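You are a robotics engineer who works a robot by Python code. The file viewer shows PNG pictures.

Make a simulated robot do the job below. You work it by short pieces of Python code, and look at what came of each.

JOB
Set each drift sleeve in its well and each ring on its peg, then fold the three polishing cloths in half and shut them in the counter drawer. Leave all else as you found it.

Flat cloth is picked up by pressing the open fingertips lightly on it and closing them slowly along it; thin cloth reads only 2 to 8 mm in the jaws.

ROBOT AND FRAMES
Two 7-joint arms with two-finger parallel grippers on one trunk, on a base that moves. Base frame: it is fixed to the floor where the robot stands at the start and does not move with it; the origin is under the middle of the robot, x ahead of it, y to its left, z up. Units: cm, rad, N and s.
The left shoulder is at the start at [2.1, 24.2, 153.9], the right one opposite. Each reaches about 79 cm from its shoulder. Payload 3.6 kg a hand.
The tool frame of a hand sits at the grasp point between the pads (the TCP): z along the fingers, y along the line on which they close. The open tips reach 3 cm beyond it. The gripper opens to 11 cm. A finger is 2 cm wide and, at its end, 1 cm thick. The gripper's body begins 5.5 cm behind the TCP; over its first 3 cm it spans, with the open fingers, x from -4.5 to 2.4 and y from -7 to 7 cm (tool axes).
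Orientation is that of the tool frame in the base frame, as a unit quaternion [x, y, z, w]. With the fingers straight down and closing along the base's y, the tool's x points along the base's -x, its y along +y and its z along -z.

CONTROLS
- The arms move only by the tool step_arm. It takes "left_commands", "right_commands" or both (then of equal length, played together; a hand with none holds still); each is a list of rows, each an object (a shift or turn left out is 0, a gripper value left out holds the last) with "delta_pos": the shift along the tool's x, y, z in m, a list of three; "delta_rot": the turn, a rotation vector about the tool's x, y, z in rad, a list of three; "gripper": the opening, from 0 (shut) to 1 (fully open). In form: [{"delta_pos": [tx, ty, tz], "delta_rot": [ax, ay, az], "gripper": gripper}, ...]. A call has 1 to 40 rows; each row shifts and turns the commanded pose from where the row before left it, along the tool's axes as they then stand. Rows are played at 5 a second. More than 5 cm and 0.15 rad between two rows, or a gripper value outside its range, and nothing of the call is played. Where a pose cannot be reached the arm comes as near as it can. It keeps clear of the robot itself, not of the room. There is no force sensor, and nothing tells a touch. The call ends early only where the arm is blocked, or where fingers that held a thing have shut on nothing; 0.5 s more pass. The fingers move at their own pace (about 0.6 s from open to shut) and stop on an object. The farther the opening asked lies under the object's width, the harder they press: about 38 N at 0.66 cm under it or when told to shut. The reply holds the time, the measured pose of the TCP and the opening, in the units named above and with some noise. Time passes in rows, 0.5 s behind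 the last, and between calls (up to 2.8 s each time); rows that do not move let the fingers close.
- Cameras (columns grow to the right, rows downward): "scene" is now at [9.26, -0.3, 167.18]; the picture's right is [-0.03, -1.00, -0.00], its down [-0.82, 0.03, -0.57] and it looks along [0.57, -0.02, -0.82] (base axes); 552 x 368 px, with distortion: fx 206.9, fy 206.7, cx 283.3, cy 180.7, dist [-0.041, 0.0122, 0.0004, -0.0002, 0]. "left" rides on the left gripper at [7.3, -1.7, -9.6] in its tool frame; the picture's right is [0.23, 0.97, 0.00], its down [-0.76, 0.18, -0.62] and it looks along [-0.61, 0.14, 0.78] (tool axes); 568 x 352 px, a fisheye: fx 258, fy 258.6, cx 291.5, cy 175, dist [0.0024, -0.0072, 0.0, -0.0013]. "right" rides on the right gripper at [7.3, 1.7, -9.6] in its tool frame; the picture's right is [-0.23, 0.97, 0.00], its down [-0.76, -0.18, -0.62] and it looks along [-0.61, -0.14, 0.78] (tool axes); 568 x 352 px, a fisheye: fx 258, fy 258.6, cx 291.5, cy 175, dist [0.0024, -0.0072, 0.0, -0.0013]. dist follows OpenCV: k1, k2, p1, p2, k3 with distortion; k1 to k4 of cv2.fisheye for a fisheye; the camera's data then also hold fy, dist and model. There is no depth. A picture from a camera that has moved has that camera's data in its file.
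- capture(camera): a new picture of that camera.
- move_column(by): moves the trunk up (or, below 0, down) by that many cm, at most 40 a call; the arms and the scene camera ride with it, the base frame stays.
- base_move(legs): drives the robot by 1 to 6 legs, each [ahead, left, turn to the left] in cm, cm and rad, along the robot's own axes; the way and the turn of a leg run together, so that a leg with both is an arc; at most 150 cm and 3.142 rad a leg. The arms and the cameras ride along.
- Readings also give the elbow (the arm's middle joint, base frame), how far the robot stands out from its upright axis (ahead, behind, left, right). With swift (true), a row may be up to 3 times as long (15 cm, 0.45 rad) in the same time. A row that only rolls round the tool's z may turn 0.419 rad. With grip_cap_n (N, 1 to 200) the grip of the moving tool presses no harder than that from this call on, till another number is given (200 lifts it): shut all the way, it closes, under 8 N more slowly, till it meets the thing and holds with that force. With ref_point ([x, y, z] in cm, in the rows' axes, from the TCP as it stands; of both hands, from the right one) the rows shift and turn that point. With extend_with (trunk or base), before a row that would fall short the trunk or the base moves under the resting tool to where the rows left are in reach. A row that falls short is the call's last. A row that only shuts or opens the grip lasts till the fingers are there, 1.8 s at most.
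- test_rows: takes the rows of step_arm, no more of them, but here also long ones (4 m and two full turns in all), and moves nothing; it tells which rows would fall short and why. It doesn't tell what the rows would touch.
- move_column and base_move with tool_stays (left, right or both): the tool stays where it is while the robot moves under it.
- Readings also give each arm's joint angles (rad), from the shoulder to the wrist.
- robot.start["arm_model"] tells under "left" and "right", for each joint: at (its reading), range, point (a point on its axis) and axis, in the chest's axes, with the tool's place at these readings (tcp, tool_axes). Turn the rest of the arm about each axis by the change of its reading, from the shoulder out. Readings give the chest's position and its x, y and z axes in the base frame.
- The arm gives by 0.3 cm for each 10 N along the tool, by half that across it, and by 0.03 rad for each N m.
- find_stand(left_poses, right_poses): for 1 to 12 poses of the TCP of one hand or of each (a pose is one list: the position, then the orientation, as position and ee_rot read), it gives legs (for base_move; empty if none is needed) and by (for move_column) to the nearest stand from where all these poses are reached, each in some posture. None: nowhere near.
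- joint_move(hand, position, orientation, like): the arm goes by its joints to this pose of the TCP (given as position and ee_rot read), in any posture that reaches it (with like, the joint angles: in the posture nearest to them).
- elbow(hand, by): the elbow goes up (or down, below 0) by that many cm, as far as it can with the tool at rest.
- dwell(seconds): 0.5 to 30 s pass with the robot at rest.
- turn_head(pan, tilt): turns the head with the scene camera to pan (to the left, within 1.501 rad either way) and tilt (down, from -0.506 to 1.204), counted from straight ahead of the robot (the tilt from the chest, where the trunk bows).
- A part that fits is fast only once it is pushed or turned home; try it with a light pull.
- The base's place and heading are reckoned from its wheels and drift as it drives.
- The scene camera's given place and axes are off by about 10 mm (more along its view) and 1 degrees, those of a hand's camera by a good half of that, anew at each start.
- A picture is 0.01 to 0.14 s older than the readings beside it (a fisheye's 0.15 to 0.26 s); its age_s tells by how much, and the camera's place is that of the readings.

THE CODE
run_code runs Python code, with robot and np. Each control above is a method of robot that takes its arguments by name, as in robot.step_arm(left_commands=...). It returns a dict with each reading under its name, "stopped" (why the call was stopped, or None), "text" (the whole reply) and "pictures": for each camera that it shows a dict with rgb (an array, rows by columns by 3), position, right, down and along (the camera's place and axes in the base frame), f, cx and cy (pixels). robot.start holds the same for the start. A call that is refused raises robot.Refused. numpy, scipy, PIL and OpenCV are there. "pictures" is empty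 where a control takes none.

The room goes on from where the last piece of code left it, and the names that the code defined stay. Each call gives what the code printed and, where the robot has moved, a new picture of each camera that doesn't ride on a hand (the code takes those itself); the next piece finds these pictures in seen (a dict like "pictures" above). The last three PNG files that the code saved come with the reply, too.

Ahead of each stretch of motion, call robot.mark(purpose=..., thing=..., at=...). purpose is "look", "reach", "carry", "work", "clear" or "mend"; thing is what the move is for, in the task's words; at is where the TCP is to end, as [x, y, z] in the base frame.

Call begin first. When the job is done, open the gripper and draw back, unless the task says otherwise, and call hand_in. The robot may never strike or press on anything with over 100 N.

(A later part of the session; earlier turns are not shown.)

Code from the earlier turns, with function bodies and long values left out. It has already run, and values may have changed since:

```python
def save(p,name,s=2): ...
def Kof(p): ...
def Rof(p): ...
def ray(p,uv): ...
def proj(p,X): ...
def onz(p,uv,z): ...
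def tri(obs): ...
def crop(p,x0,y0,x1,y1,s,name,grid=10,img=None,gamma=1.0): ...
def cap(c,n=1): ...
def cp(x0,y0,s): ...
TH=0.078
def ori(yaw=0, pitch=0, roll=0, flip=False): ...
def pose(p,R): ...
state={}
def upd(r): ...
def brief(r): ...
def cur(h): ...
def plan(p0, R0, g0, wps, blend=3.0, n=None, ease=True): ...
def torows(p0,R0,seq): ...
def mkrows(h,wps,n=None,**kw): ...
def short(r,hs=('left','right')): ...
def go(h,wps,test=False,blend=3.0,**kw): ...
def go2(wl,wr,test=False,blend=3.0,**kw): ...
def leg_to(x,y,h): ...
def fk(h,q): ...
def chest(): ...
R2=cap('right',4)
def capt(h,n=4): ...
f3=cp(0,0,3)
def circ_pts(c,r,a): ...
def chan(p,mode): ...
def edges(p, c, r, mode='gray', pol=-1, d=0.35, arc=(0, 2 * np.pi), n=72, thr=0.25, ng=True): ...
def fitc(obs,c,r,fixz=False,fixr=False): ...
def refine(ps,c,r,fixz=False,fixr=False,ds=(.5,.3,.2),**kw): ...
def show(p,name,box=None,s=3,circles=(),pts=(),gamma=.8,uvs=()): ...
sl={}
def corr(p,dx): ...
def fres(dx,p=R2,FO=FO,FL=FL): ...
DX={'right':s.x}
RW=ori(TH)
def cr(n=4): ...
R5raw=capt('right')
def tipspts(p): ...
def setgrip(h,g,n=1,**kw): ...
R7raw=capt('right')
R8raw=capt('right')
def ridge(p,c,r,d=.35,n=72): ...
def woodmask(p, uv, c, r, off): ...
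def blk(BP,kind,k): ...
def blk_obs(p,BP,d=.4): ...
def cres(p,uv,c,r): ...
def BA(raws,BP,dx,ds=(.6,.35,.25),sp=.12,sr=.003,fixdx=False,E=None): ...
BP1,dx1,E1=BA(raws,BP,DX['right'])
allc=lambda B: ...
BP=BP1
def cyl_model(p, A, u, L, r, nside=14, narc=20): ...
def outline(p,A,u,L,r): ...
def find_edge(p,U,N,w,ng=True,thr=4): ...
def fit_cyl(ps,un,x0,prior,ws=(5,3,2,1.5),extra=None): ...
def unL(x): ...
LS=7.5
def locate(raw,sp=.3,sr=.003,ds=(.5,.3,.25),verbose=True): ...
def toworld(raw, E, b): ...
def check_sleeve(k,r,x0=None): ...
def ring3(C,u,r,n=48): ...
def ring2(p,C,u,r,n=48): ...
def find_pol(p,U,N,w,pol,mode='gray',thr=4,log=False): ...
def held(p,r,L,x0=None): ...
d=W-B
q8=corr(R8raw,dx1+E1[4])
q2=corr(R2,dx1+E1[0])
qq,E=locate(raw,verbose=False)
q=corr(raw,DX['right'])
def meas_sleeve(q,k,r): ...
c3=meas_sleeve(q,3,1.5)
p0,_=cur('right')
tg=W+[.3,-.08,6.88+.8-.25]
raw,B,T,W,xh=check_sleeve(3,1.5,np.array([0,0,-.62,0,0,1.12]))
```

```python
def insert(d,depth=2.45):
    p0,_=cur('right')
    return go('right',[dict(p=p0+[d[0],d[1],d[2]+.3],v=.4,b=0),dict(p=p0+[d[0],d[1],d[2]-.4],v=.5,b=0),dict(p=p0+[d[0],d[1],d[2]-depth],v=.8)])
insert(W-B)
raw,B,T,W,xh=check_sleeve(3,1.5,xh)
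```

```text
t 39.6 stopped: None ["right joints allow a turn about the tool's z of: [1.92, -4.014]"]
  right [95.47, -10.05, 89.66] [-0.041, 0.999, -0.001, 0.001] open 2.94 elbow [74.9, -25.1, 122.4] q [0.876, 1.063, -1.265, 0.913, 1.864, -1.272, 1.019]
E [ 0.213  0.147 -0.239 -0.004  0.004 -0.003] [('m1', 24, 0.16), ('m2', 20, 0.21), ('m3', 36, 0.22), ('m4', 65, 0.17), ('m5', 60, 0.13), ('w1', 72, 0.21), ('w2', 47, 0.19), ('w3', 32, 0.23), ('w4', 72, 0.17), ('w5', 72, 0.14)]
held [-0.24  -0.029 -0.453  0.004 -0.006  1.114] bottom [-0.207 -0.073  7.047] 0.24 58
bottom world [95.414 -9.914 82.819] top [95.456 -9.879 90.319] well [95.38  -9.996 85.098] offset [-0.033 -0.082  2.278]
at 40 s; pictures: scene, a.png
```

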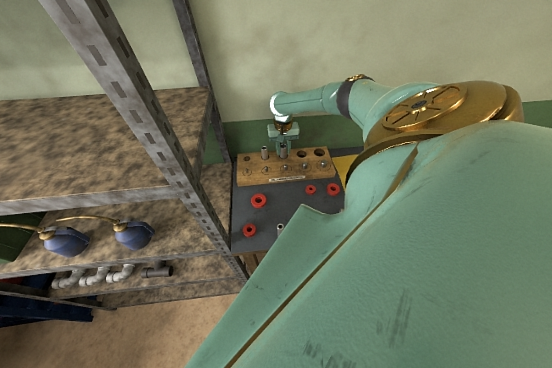

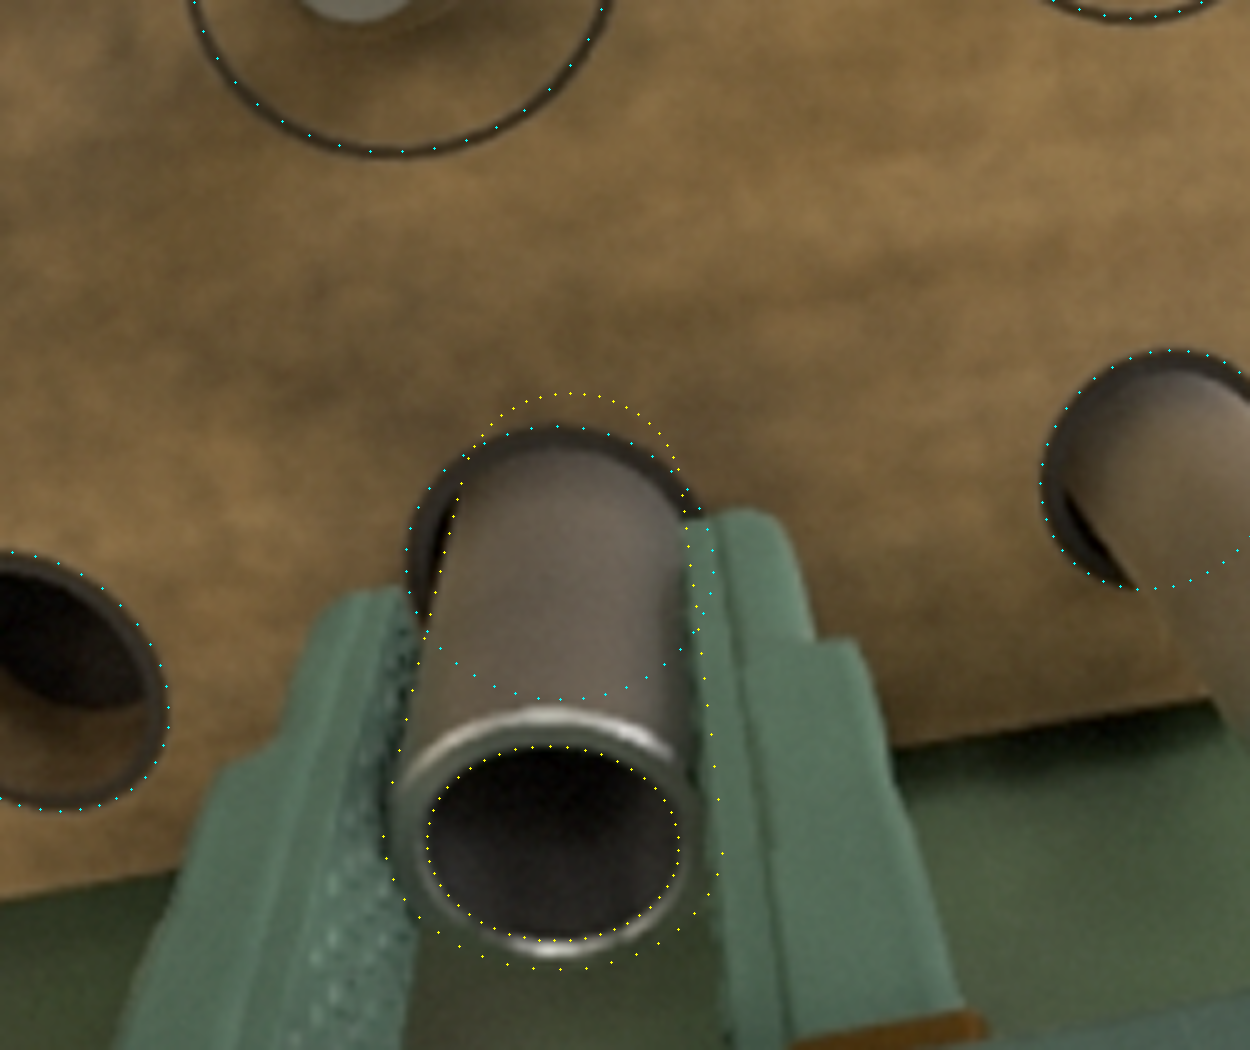

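```python
robot.mark(purpose='clear',thing='drift sleeve (3 cm)',at=[95.3,-10,95.5])
setgrip('right',4.9/11)
robot.mark(purpose='reach',thing='drift sleeve (4 cm)',at=[*sl[5][0][:2],88.8])
p0,_=cur('right')
go('right',[dict(p=[p0[0]-.2,p0[1],95.5],v=3,b=2),dict(p=[*sl[5][0][:2],94.6],R=RW,g=5.9/11)])
raw=capt('right');q=corr(raw,DX['right'])
c5=meas_sleeve(q,5,2.0)
```

```text
t 40.4 stopped: None ["right joints allow a turn about the tool's z of: [1.92, -4.014]"]
  right [95.42, -10.04, 89.43] [-0.041, 0.999, -0.001, 0.001] open 4.86 elbow [74.89, -25.1, 122.32] q [0.873, 1.063, -1.265, 0.915, 1.862, -1.265, 1.019]
t 43.2 stopped: None ["right joints allow a turn about the tool's z of: [0.524, -5.236]"]
  right [62.9, -13.91, 94.69] [-0.041, 0.999, 0.002, 0.002] open 5.76 elbow [72.69, -36.41, 129.1] q [0.59, 1.489, -1.452, 2.414, 1.119, -1.271, 2.34]
sleeve 5 [ 62.443 -13.994  89.4  ] 1.621 0.13 70
at 43 s; pictures: scene, b.png
```

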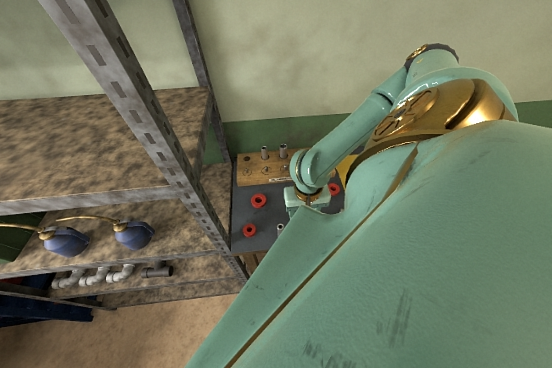

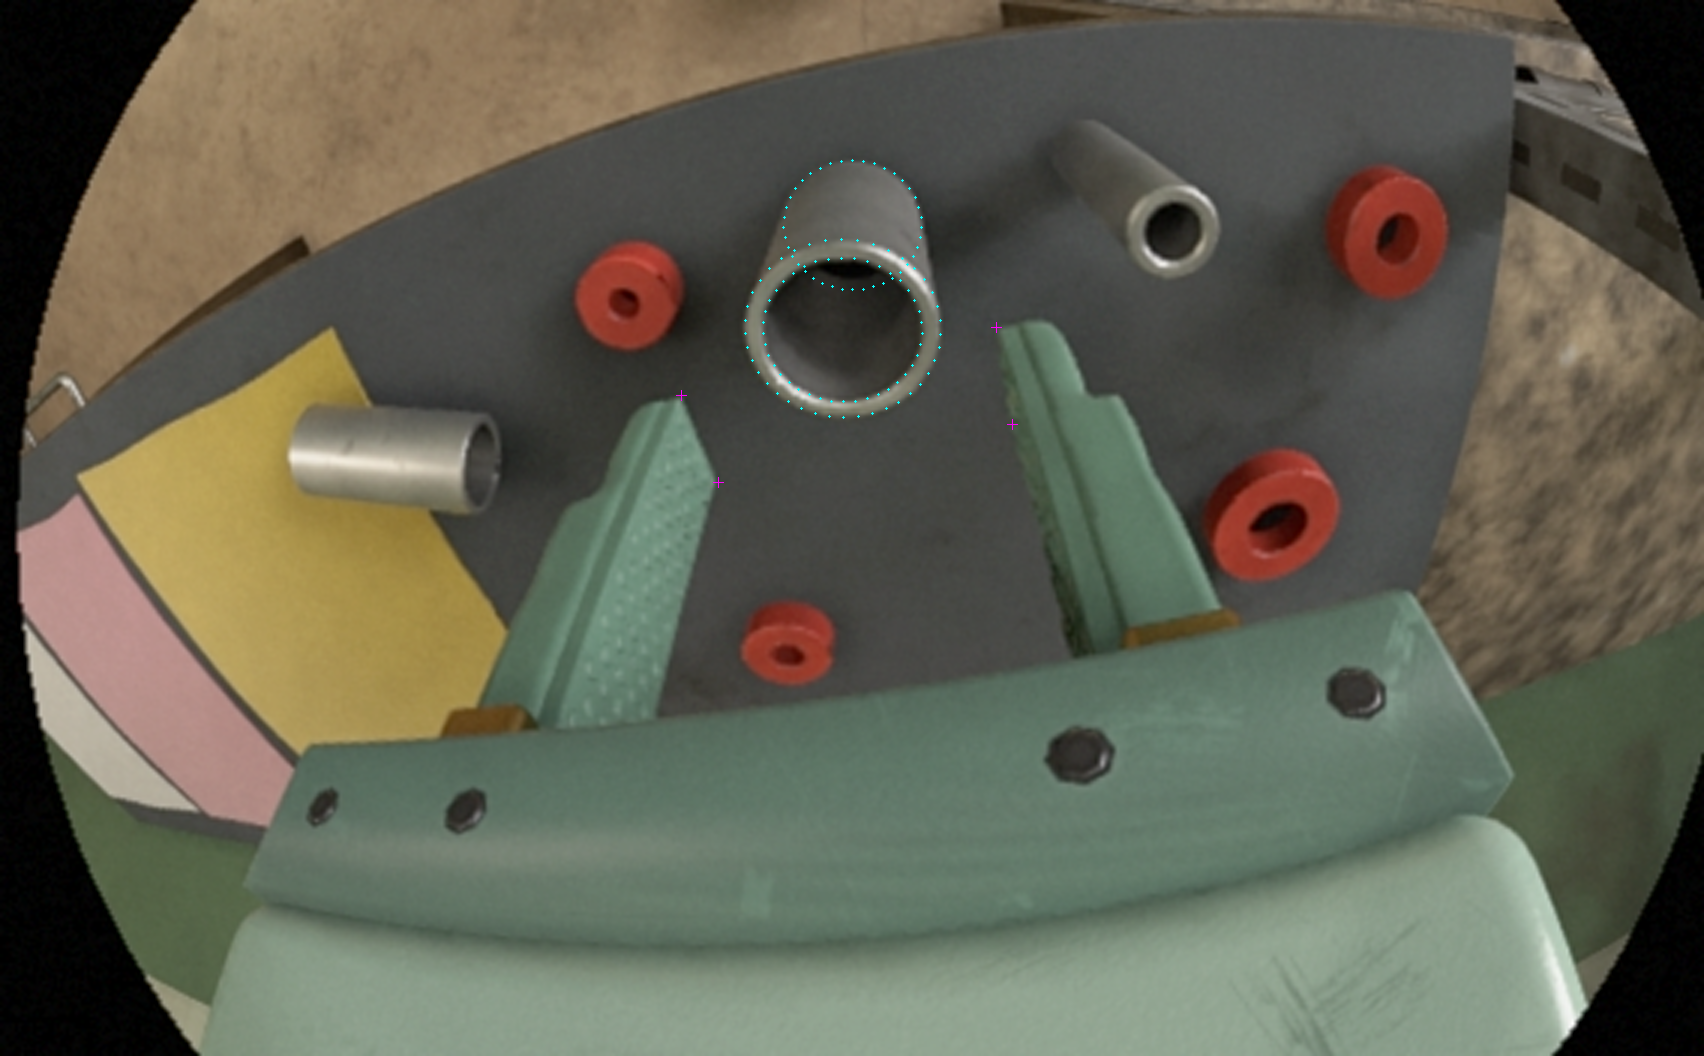

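```python
V5=raw
go('right',[dict(p=[c5[0]+.15,c5[1],88.8],v=2.5)])
setgrip('right',0)
assert 3.6<state['right_opening']<4.2
W=blk(BP,'well',5)[0]
robot.mark(purpose='carry',thing='drift sleeve (4 cm) to its well',at=[W[0],W[1],89.2])
p0,_=cur('right');tg=W+[.15,-.08,6.9+.8-.15]
go('right',[dict(p=[p0[0]+1,p0[1]-.3,95],v=3.5,b=4),dict(p=[tg[0]-3,tg[1]+.8,96.5],R=RW,b=3),dict(p=tg,v=2)])
raw,B,T,W,xh=check_sleeve(5,2.0,np.array([0,0,-.55,0,0,1.61]))
```

```text
t 44.5 stopped: None ["right joints allow a turn about the tool's z of: [0.698, -5.411]"]
  right [62.53, -14.12, 88.74] [-0.041, 0.999, 0.001, 0.0] open 5.76 elbow [72.9, -34.5, 125.49] q [0.583, 1.361, -1.58, 2.246, 0.96, -1.159, 2.354]
t 45.8 stopped: None ["right joints allow a turn about the tool's z of: [0.698, -5.411]"]
  right [62.58, -14.04, 88.7] [-0.038, 0.999, 0.0, 0.0] open 3.87 elbow [72.9, -34.48, 125.38] q [0.583, 1.36, -1.578, 2.243, 0.965, -1.162, 2.361]
t 49.1 stopped: None ["right joints allow a turn about the tool's z of: [2.269, -3.665]"]
  right [96.49, -25.16, 92.64] [-0.038, 0.999, 0.0, 0.0] open 3.84 elbow [73.79, -33.9, 127.4] q [0.712, 1.389, -1.292, 1.025, 2.094, -1.138, 0.719]
E [ 0.271  0.281 -0.102 -0.004  0.     0.001] [('m3', 20, 0.16), ('m4', 22, 0.18), ('m5', 36, 0.17), ('w2', 34, 0.12), ('w3', 47, 0.14), ('w4', 72, 0.16), ('w5', 41, 0.33)]
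held [-0.094 -0.001 -0.601 -0.016 -0.005  1.674] bottom [-0.214 -0.038  6.898] 0.23 66
bottom world [ 96.404 -24.857  85.833] top [ 96.286 -24.861  93.332] well [ 96.303 -25.109  85.098] offset [-0.101 -0.252 -0.736]
at 49 s; pictures: scene, a.png
```

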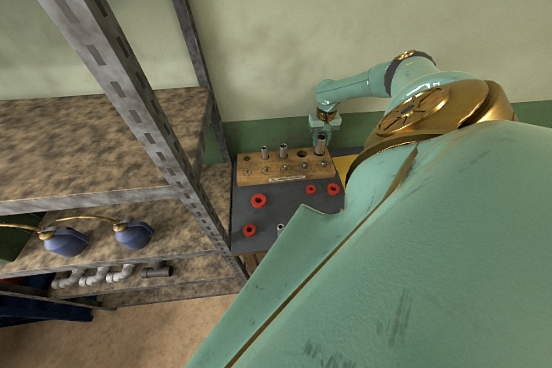

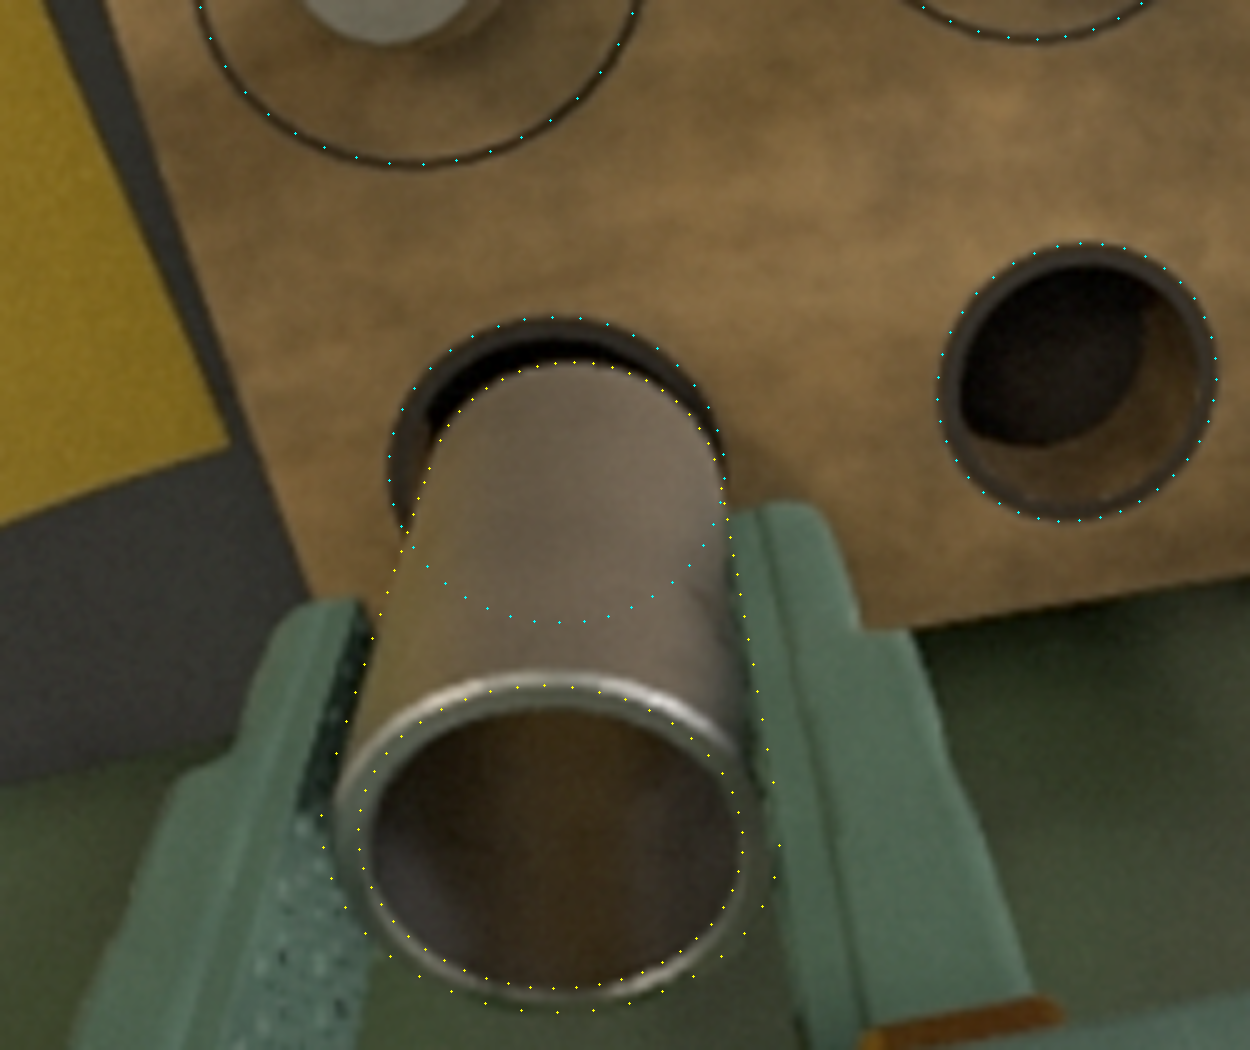

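```python
V_w5=raw
insert(W-B,2.4)
raw,B,T,W,xh=check_sleeve(5,2.0,np.array([-.2,0,-.55,0,0,1.61]))
```

```text
t 50.7 stopped: None ["right joints allow a turn about the tool's z of: [2.443, -3.665]"]
  right [96.36, -25.42, 89.7] [-0.036, 0.999, -0.002, 0.001] open 3.84 elbow [73.98, -32.29, 125.61] q [0.731, 1.312, -1.386, 0.913, 2.14, -1.068, 0.635]
E [ 0.266  0.217 -0.141 -0.006  0.     0.   ] [('m3', 25, 0.29), ('m4', 24, 0.21), ('m5', 36, 0.23), ('w2', 29, 0.24), ('w3', 47, 0.15), ('w4', 72, 0.2), ('w5', 32, 0.42)]
held [-0.304 -0.042 -0.525  0.014 -0.002  1.622] bottom [-0.197 -0.055  6.974] 0.13 61
bottom world [ 96.282 -25.202  82.851] top [ 96.377 -25.194  90.35 ] well [ 96.303 -25.109  85.098] offset [0.021 0.093 2.247]
at 51 s; pictures: scene, a.png
```

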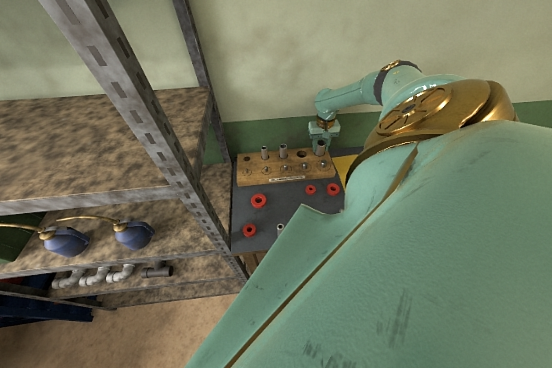

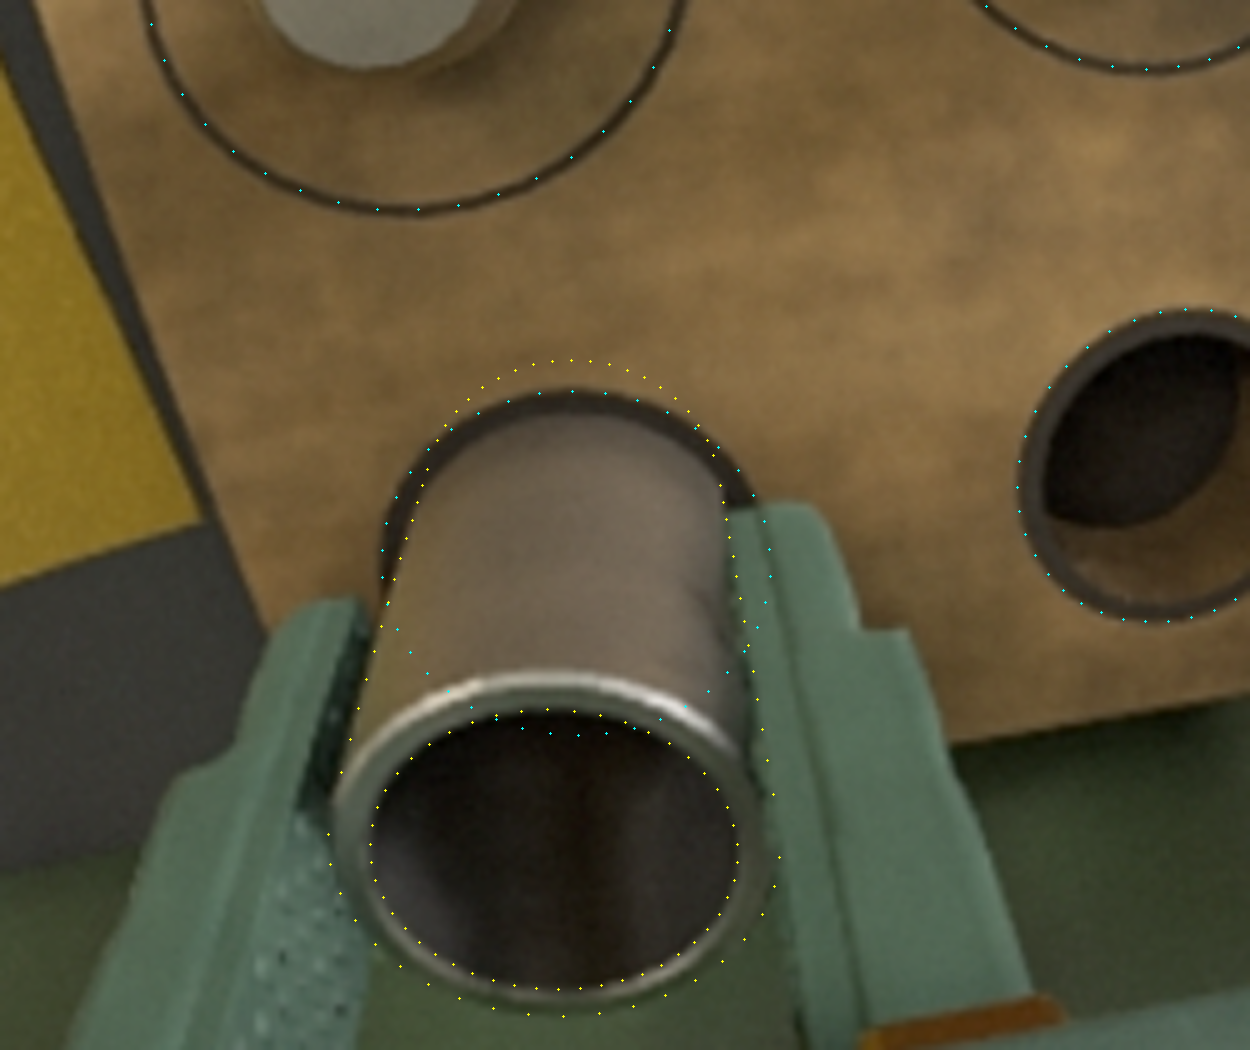

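```python
q=corr(V5,DX['right']);c1=meas_sleeve(q,1,1.0)
PIT=.5;Rp=ori(TH,PIT);Rq=ori(.8,PIT)
g1=np.array([c1[0]+.15,c1[1],87.6])-1.3*Rp[:,2];print(g1)
W=blk(BP,'well',1)[0];w1=W+[0,0,5.8+.8]-1.3*Rq[:,2]
p0,_=cur('right')
go('right',[dict(p=[p0[0]-.2,p0[1],95.5],v=3,b=2),dict(p=g1+[-.5,0,5.7],R=Rp,g=4.2/11,b=0),dict(p=g1,b=0),dict(p=g1+[1,0,7.5]),dict(p=w1+[-3,-2.5,4],R=Rq),dict(p=w1),dict(p=w1-[0,0,3.3])],test=True)
```

```text
sleeve 1 [60.988 -7.113 89.4  ] 0.627 0.08 72
[60.517 -7.161 88.741]
27 every row is in reach
at 51 s; pictures: scene, b.png
```

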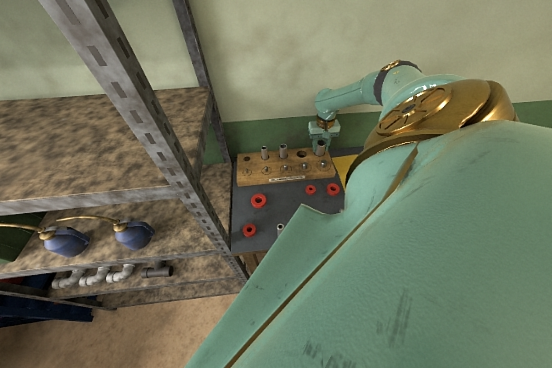

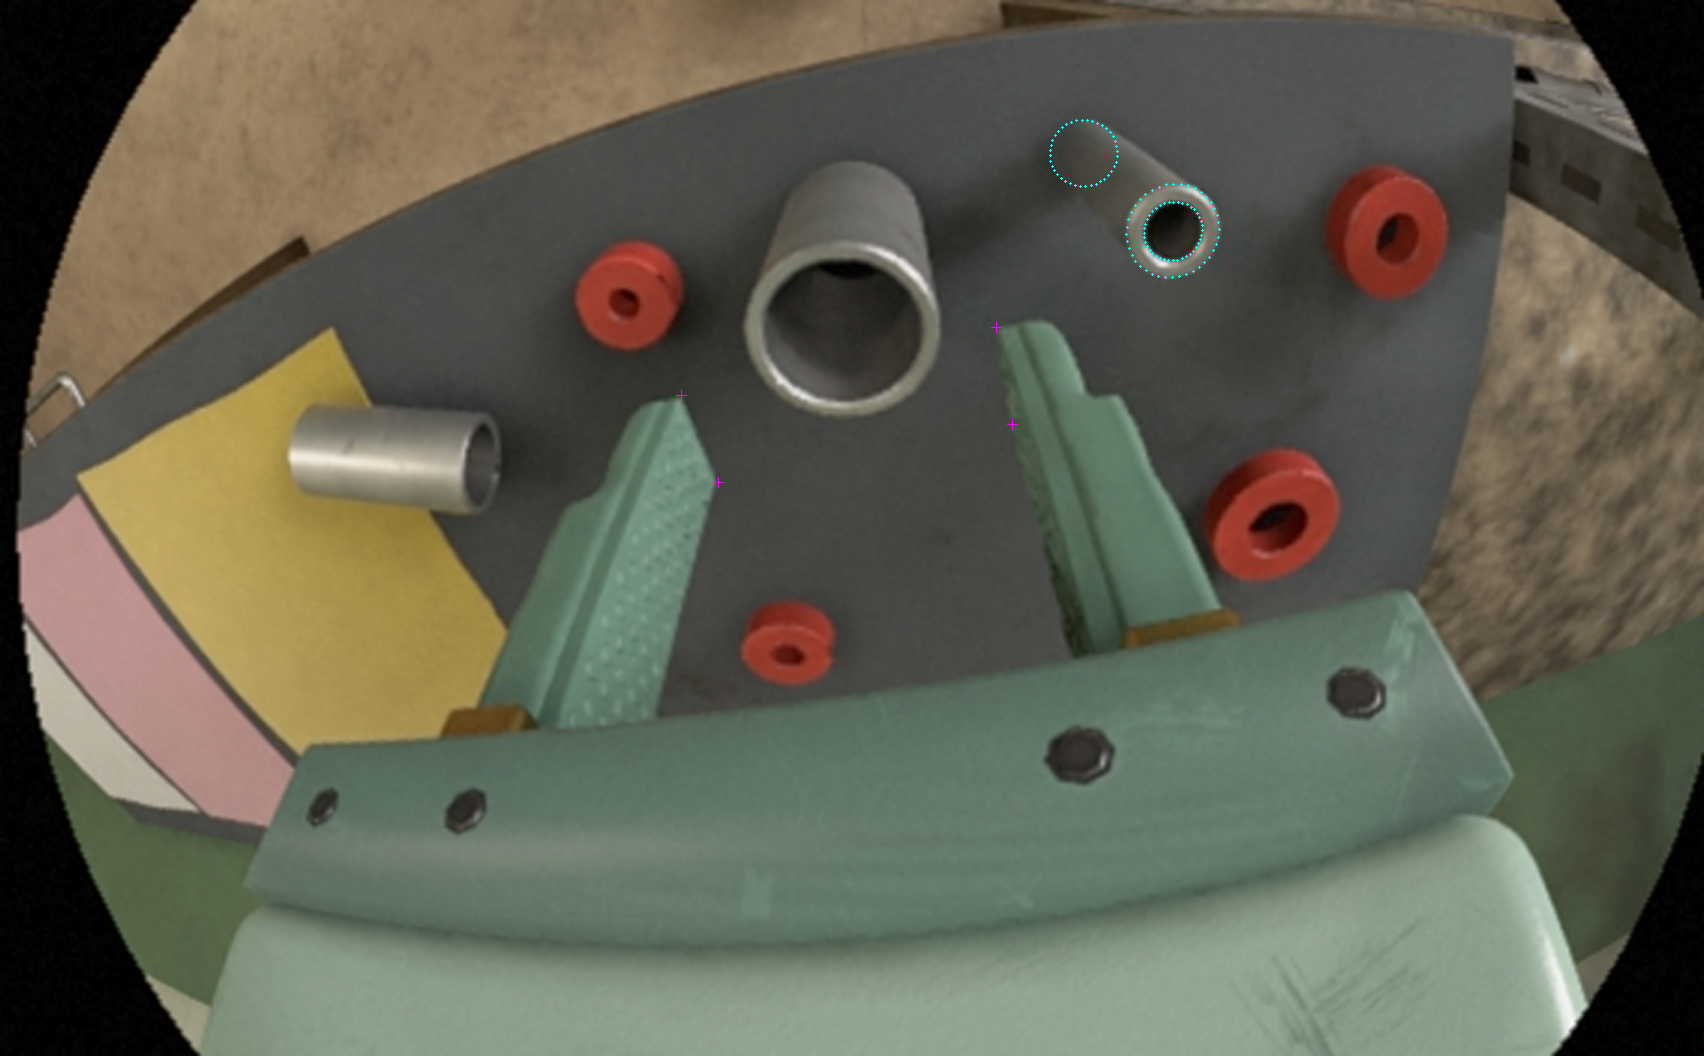

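```python
robot.mark(purpose='clear',thing='drift sleeve (4 cm)',at=[96.2,-25.4,95.5])
setgrip('right',5.9/11)
robot.mark(purpose='reach',thing='drift sleeve (2 cm)',at=[float(v) for v in g1])
p0,_=cur('right')
go('right',[dict(p=[p0[0]-.2,p0[1],95.5],v=3,b=2),dict(p=g1+[-.5,0,5.7],R=Rp,g=4.2/11)])
raw=capt('right');q=corr(raw,DX['right']);V1=raw
c1b=meas_sleeve(q,1,1.0)
print(refine([q,corr(V5,DX['right'])],c1b,.63,pol=1,ds=(.3,.2,.15))[:4])
```

```text
t 51.5 stopped: None ["right joints allow a turn about the tool's z of: [2.443, -3.665]"]
  right [96.38, -25.41, 89.49] [-0.041, 0.999, 0.003, 0.001] open 5.86 elbow [74.01, -32.29, 125.51] q [0.724, 1.311, -1.384, 0.909, 2.149, -1.058, 0.613]
t 54.7 stopped: None ["right joints allow a turn about the tool's z of: [1.571, -6.283]"]
  right [60.05, -7.03, 94.45] [-0.037, 0.968, 0.007, 0.246] open 4.26 elbow [68.5, -30.6, 114.1] q [0.265, 0.96, -1.215, 2.435, 0.958, -2.34, 3.007]
sleeve 1 [61.107 -7.112 89.4  ] 0.608 0.19 69
(array([60.971, -7.126, 89.47 ]), np.float64(0.622296028412215), 0.22393295066771973, 142)
at 55 s; pictures: scene, b.png
```

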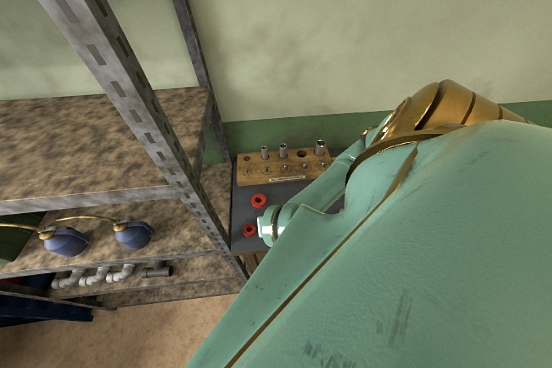

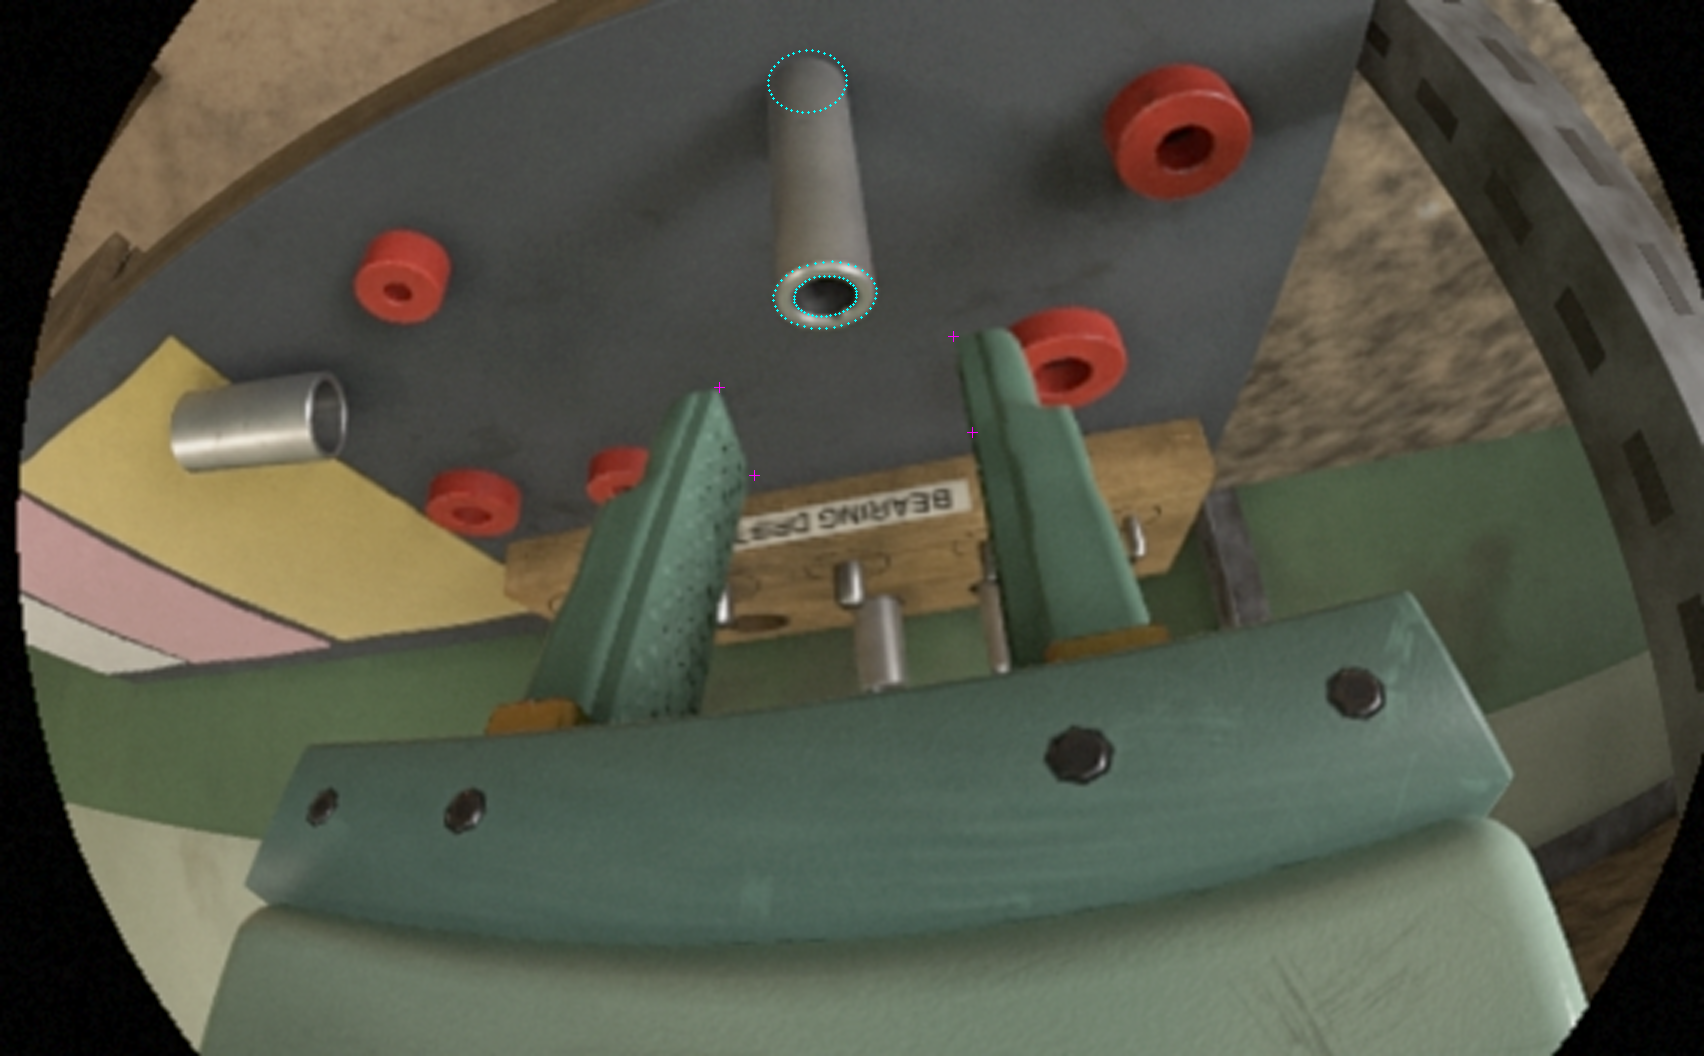

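```python
Rp=ori(.22,PIT)
g1=np.array([61.1,-7.11,87.6])-1.3*Rp[:,2]
go('right',[dict(p=g1,R=Rp,v=2.2)])
setgrip('right',0)
raw=capt('right');q0=corr(raw,DX['right']);Vh1=raw
top=raw['Rt'].T@(np.array([61.1,-7.11,89.4])-raw['tcp']);u=raw['Rt'].T@np.array([0,0,-1.]);print(top,u/u[2])
x,b,e,Eo,U=held(q0,1.0,LS,np.array([top[0],0,top[2],u[0]/u[2],0,.62]));print(x,b,e,len(Eo));xh=x
show(q0,'a.png',box=(170,10,420,220),s=5,uvs=list(U))
```

```text
t 55.9 stopped: None ["right joints allow a turn about the tool's z of: [1.745, -6.283]"]
  right [60.55, -7.19, 88.69] [-0.108, 0.962, 0.026, 0.248] open 4.26 elbow [67.59, -31.78, 113.82] q [0.19, 0.962, -1.253, 2.26, 0.586, -1.946, 2.677]
t 57.2 stopped: None ["right joints allow a turn about the tool's z of: [1.745, -6.283]"]
  right [60.53, -7.25, 88.7] [-0.109, 0.963, 0.028, 0.245] open 1.92 elbow [67.6, -31.91, 113.91] q [0.19, 0.967, -1.253, 2.264, 0.588, -1.937, 2.674]
[-0.85   0.009 -0.334] [ 0.544 -0.001  1.   ]
[-1.041 -0.096 -0.077  0.53  -0.002  0.566] [ 2.469 -0.108  6.551] 0.3799697807170289 85
at 57 s; pictures: scene, a.png
```

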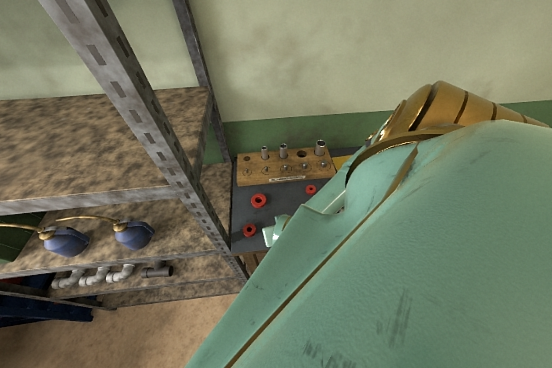

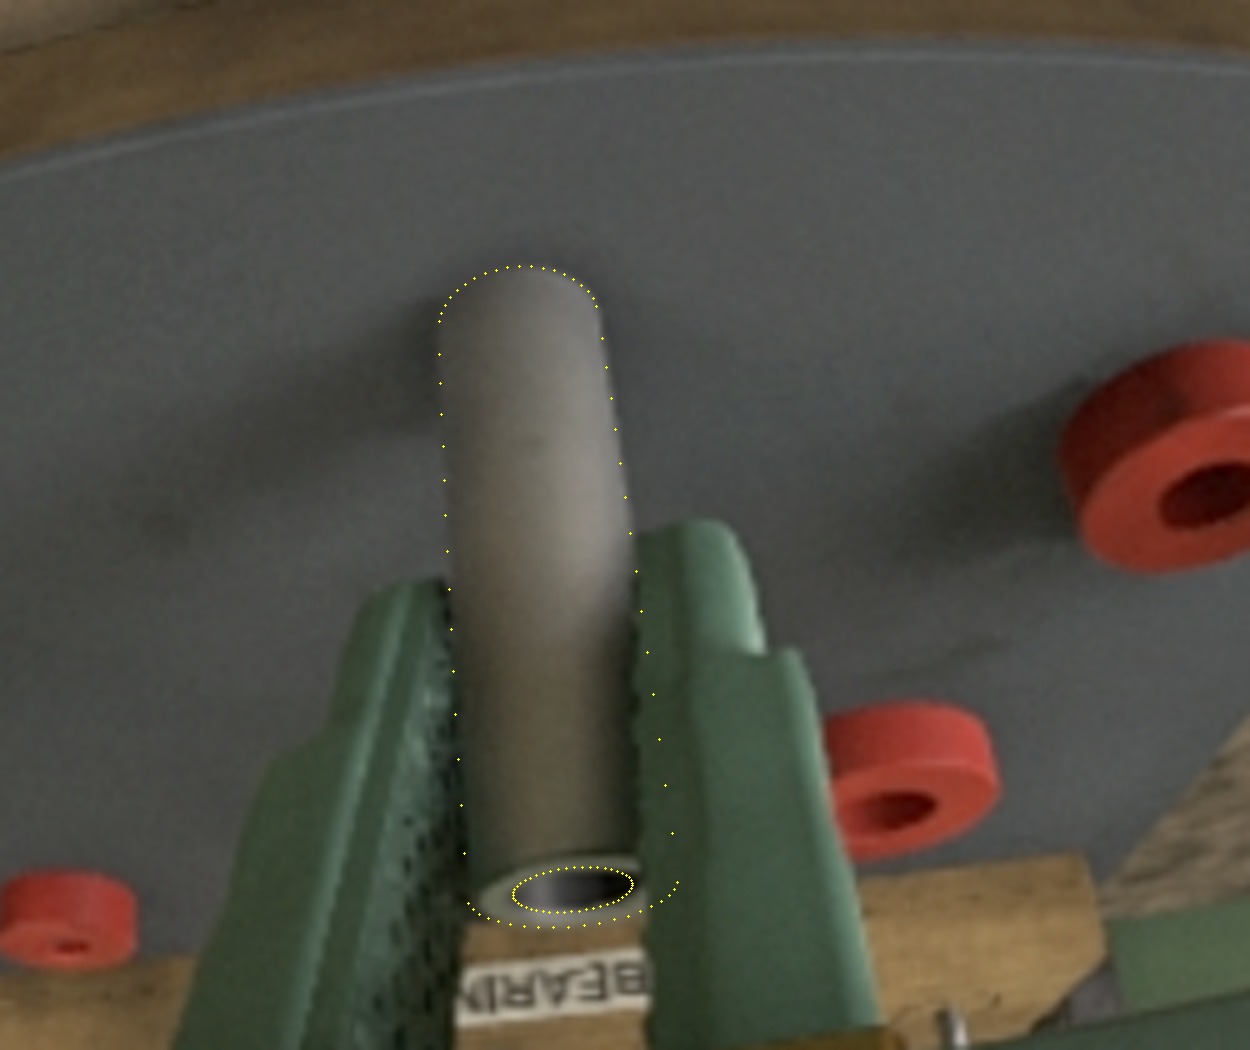

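```python
b1=np.array([2.52,-.08,6.35])
W=blk(BP,'well',1)[0];tg=W+[.25,-.08,1.0-.25]-Rq@b1
robot.mark(purpose='carry',thing='drift sleeve (2 cm) to its well',at=[float(v) for v in tg-[0,0,3.3]])
p0,_=cur('right')
go('right',[dict(p=p0+[1.5,0.3,7.5],R=ori(.3,PIT),v=3.5,b=4),dict(p=[tg[0]-3,tg[1]-1.8,96.3],R=Rq,b=3),dict(p=tg,v=2)])
raw=capt('right');q,E=locate(raw);q0=corr(raw,DX['right'])
x,b,e,Eo,U=held(q0,1.0,LS,np.array([-1.0,-.04,-.22,.54,0,.6]));print(x,b,e,len(Eo))
print('offset',W-toworld(raw,E,b),W-toworld(raw,E,b1))
show(q,'a.png',box=(170,10,420,220),s=5,circles=allc(BP),uvs=list(U));show(q,'b.png',s=2,circles=allc(BP))
```

```text
t 60.4 stopped: None ["right joints allow a turn about the tool's z of: [2.443, -3.84]"]
  right [94.18, 4.38, 92.7] [-0.375, 0.893, 0.095, 0.23] open 1.92 elbow [74.0, -25.21, 120.29] q [0.738, 1.021, -1.038, 1.279, 1.218, -0.876, 0.709]
E [ 0.166  0.167 -0.399  0.     0.     0.001] [('w1', 50, 0.16), ('w2', 48, 0.15), ('w3', 23, 0.12)]
[-1.024 -0.1   -0.071  0.534  0.002  0.544] [ 2.51  -0.083  6.544] 0.2363941996331977 88
offset [-0.11   0.264 -0.923] [-0.036  0.334 -1.088]
at 60 s; pictures: scene, a.png, b.png
```

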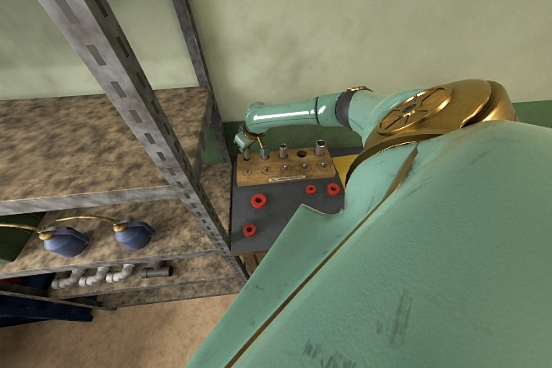

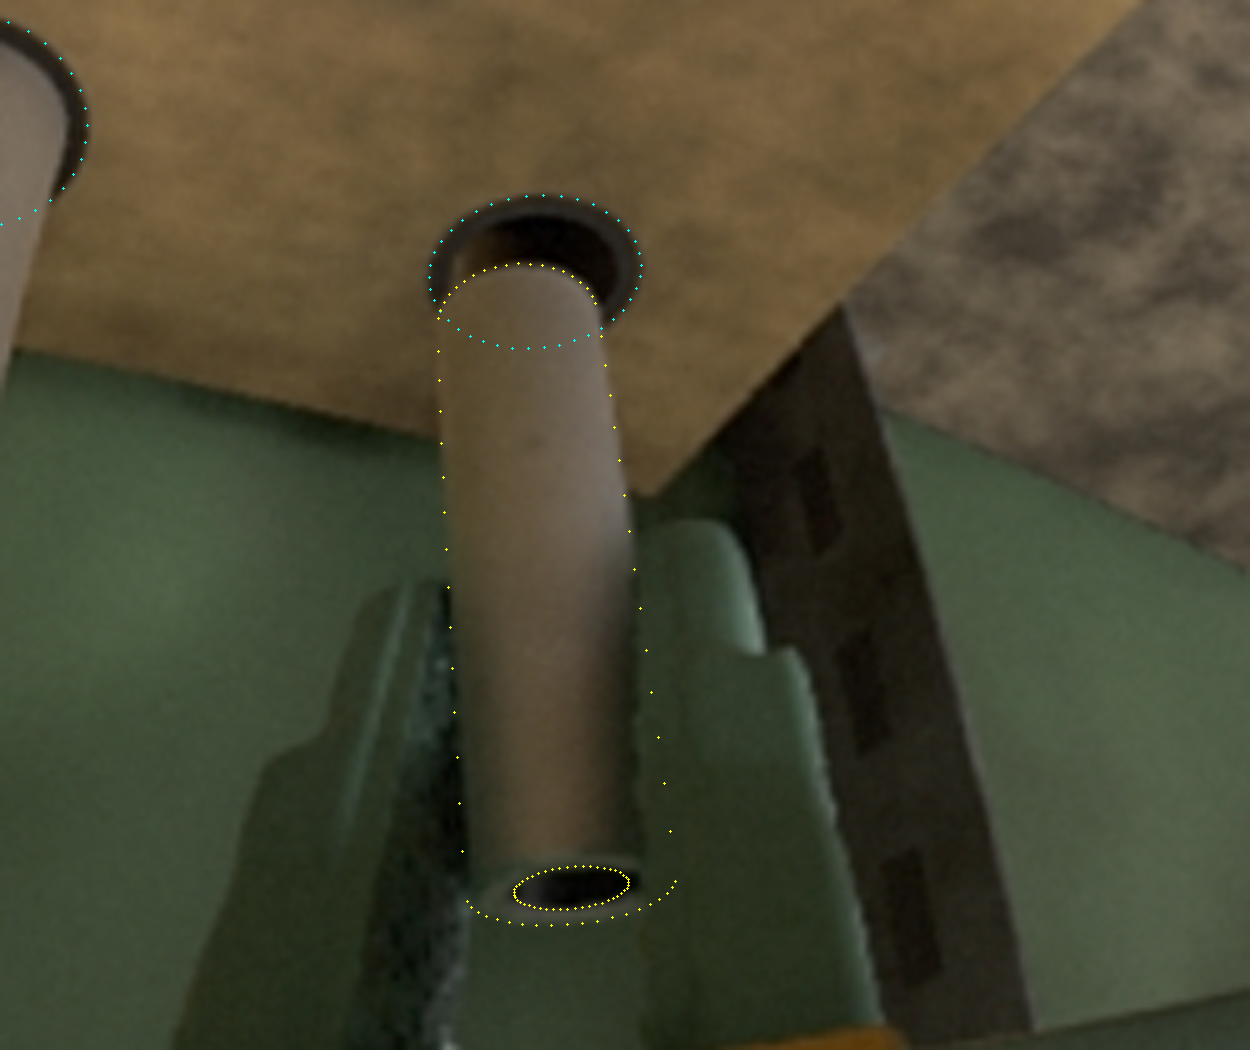

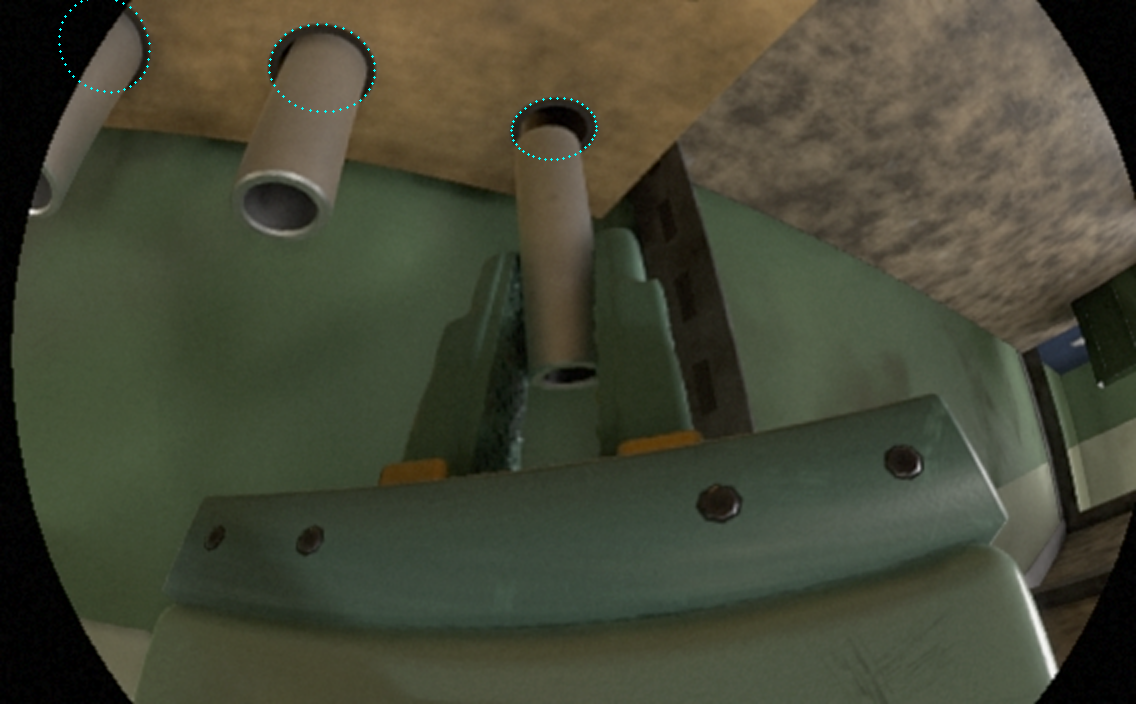

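```python
b1=np.array([2.53,-.07,6.42]);d=W-toworld(raw,E,b1);p0,_=cur('right')
go('right',[dict(p=p0+d+[0,0,.2],v=.5)])
raw=capt('right');q,E=locate(raw);d=W-toworld(raw,E,b1);print(d)
B=toworld(raw,E,b1)
show(q,'a.png',box=(230,30,330,130),s=10,circles=allc(BP)+[(B,1.0,(255,255,0))])
```

```text
t 61.4 stopped: None ["right joints allow a turn about the tool's z of: [2.443, -3.84]"]
  right [94.1, 4.66, 91.84] [-0.375, 0.893, 0.096, 0.229] open 1.92 elbow [73.8, -24.69, 119.8] q [0.735, 0.997, -1.04, 1.248, 1.206, -0.86, 0.698]
E [ 0.086  0.219 -0.285 -0.    -0.     0.002] [('w1', 44, 0.18), ('w2', 49, 0.19), ('w3', 22, 0.17)]
[-0.003 -0.111 -0.107]
at 61 s; pictures: scene, a.png
```

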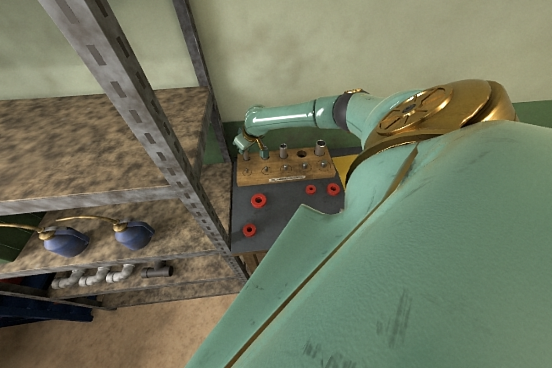

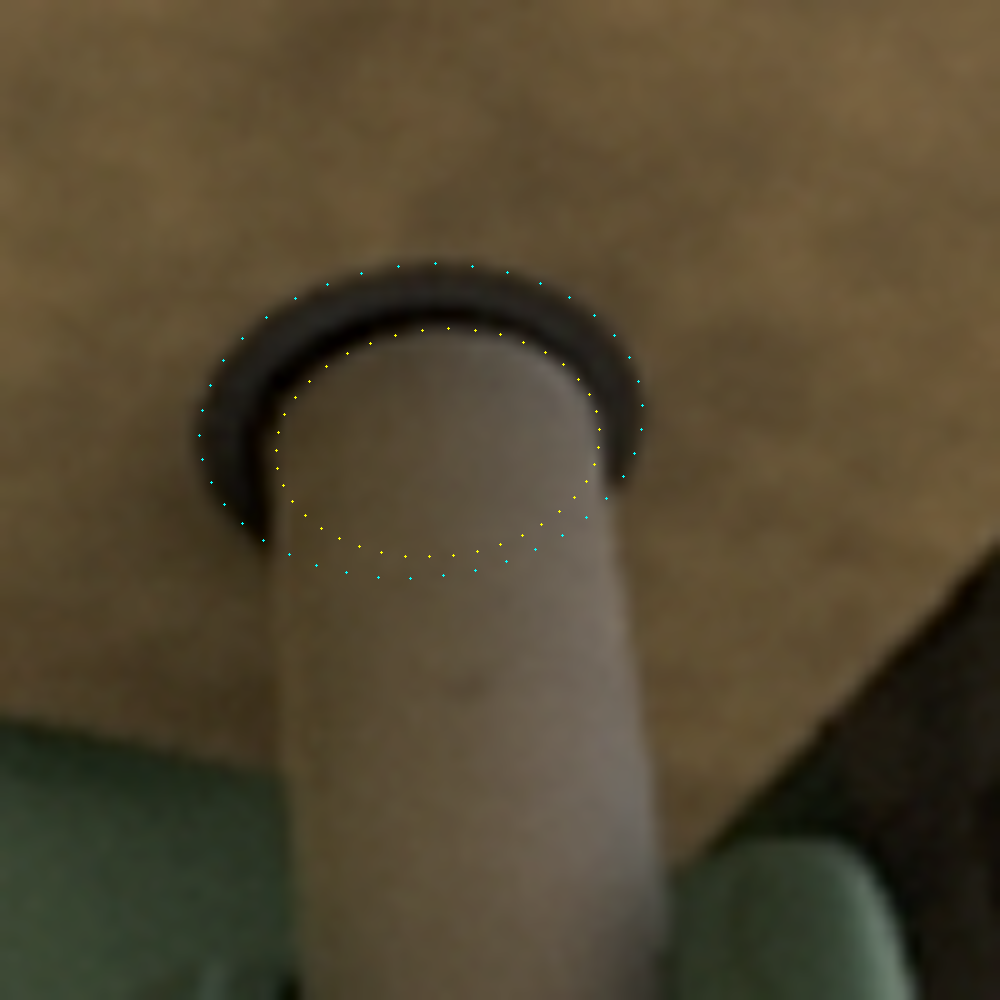

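```python
p0,_=cur('right')
go('right',[dict(p=p0+[0,-.08,-.5],v=.4,b=0),dict(p=p0+[0,-.08,-2.55],v=.7)])
raw=capt('right');q,E=locate(raw);B=toworld(raw,E,b1);print(W-B)
x,b,e,Eo,U=held(corr(raw,DX['right']),1.0,LS,np.array([-1.0,-.04,-.22,.54,0,.6]));print(x,b,e,len(Eo))
show(q,'a.png',box=(170,10,420,220),s=5,circles=allc(BP))
```

```text
t 62.9 stopped: None ["right joints allow a turn about the tool's z of: [2.443, -3.84]"]
  right [94.09, 4.53, 89.65] [-0.375, 0.893, 0.096, 0.232] open 1.92 elbow [73.38, -23.91, 118.71] q [0.714, 0.953, -1.044, 1.173, 1.183, -0.799, 0.654]
E [ 0.127  0.215 -0.235  0.    -0.001 -0.   ] [('m1', 26, 0.19), ('w1', 43, 0.17), ('w2', 49, 0.2), ('w3', 21, 0.17)]
[-0.029  0.004  2.133]
[-0.863 -0.024 -0.257  0.582  0.002  0.568] [ 2.91  -0.011  6.225] 0.30420058531951855 67
at 63 s; pictures: scene, a.png
```

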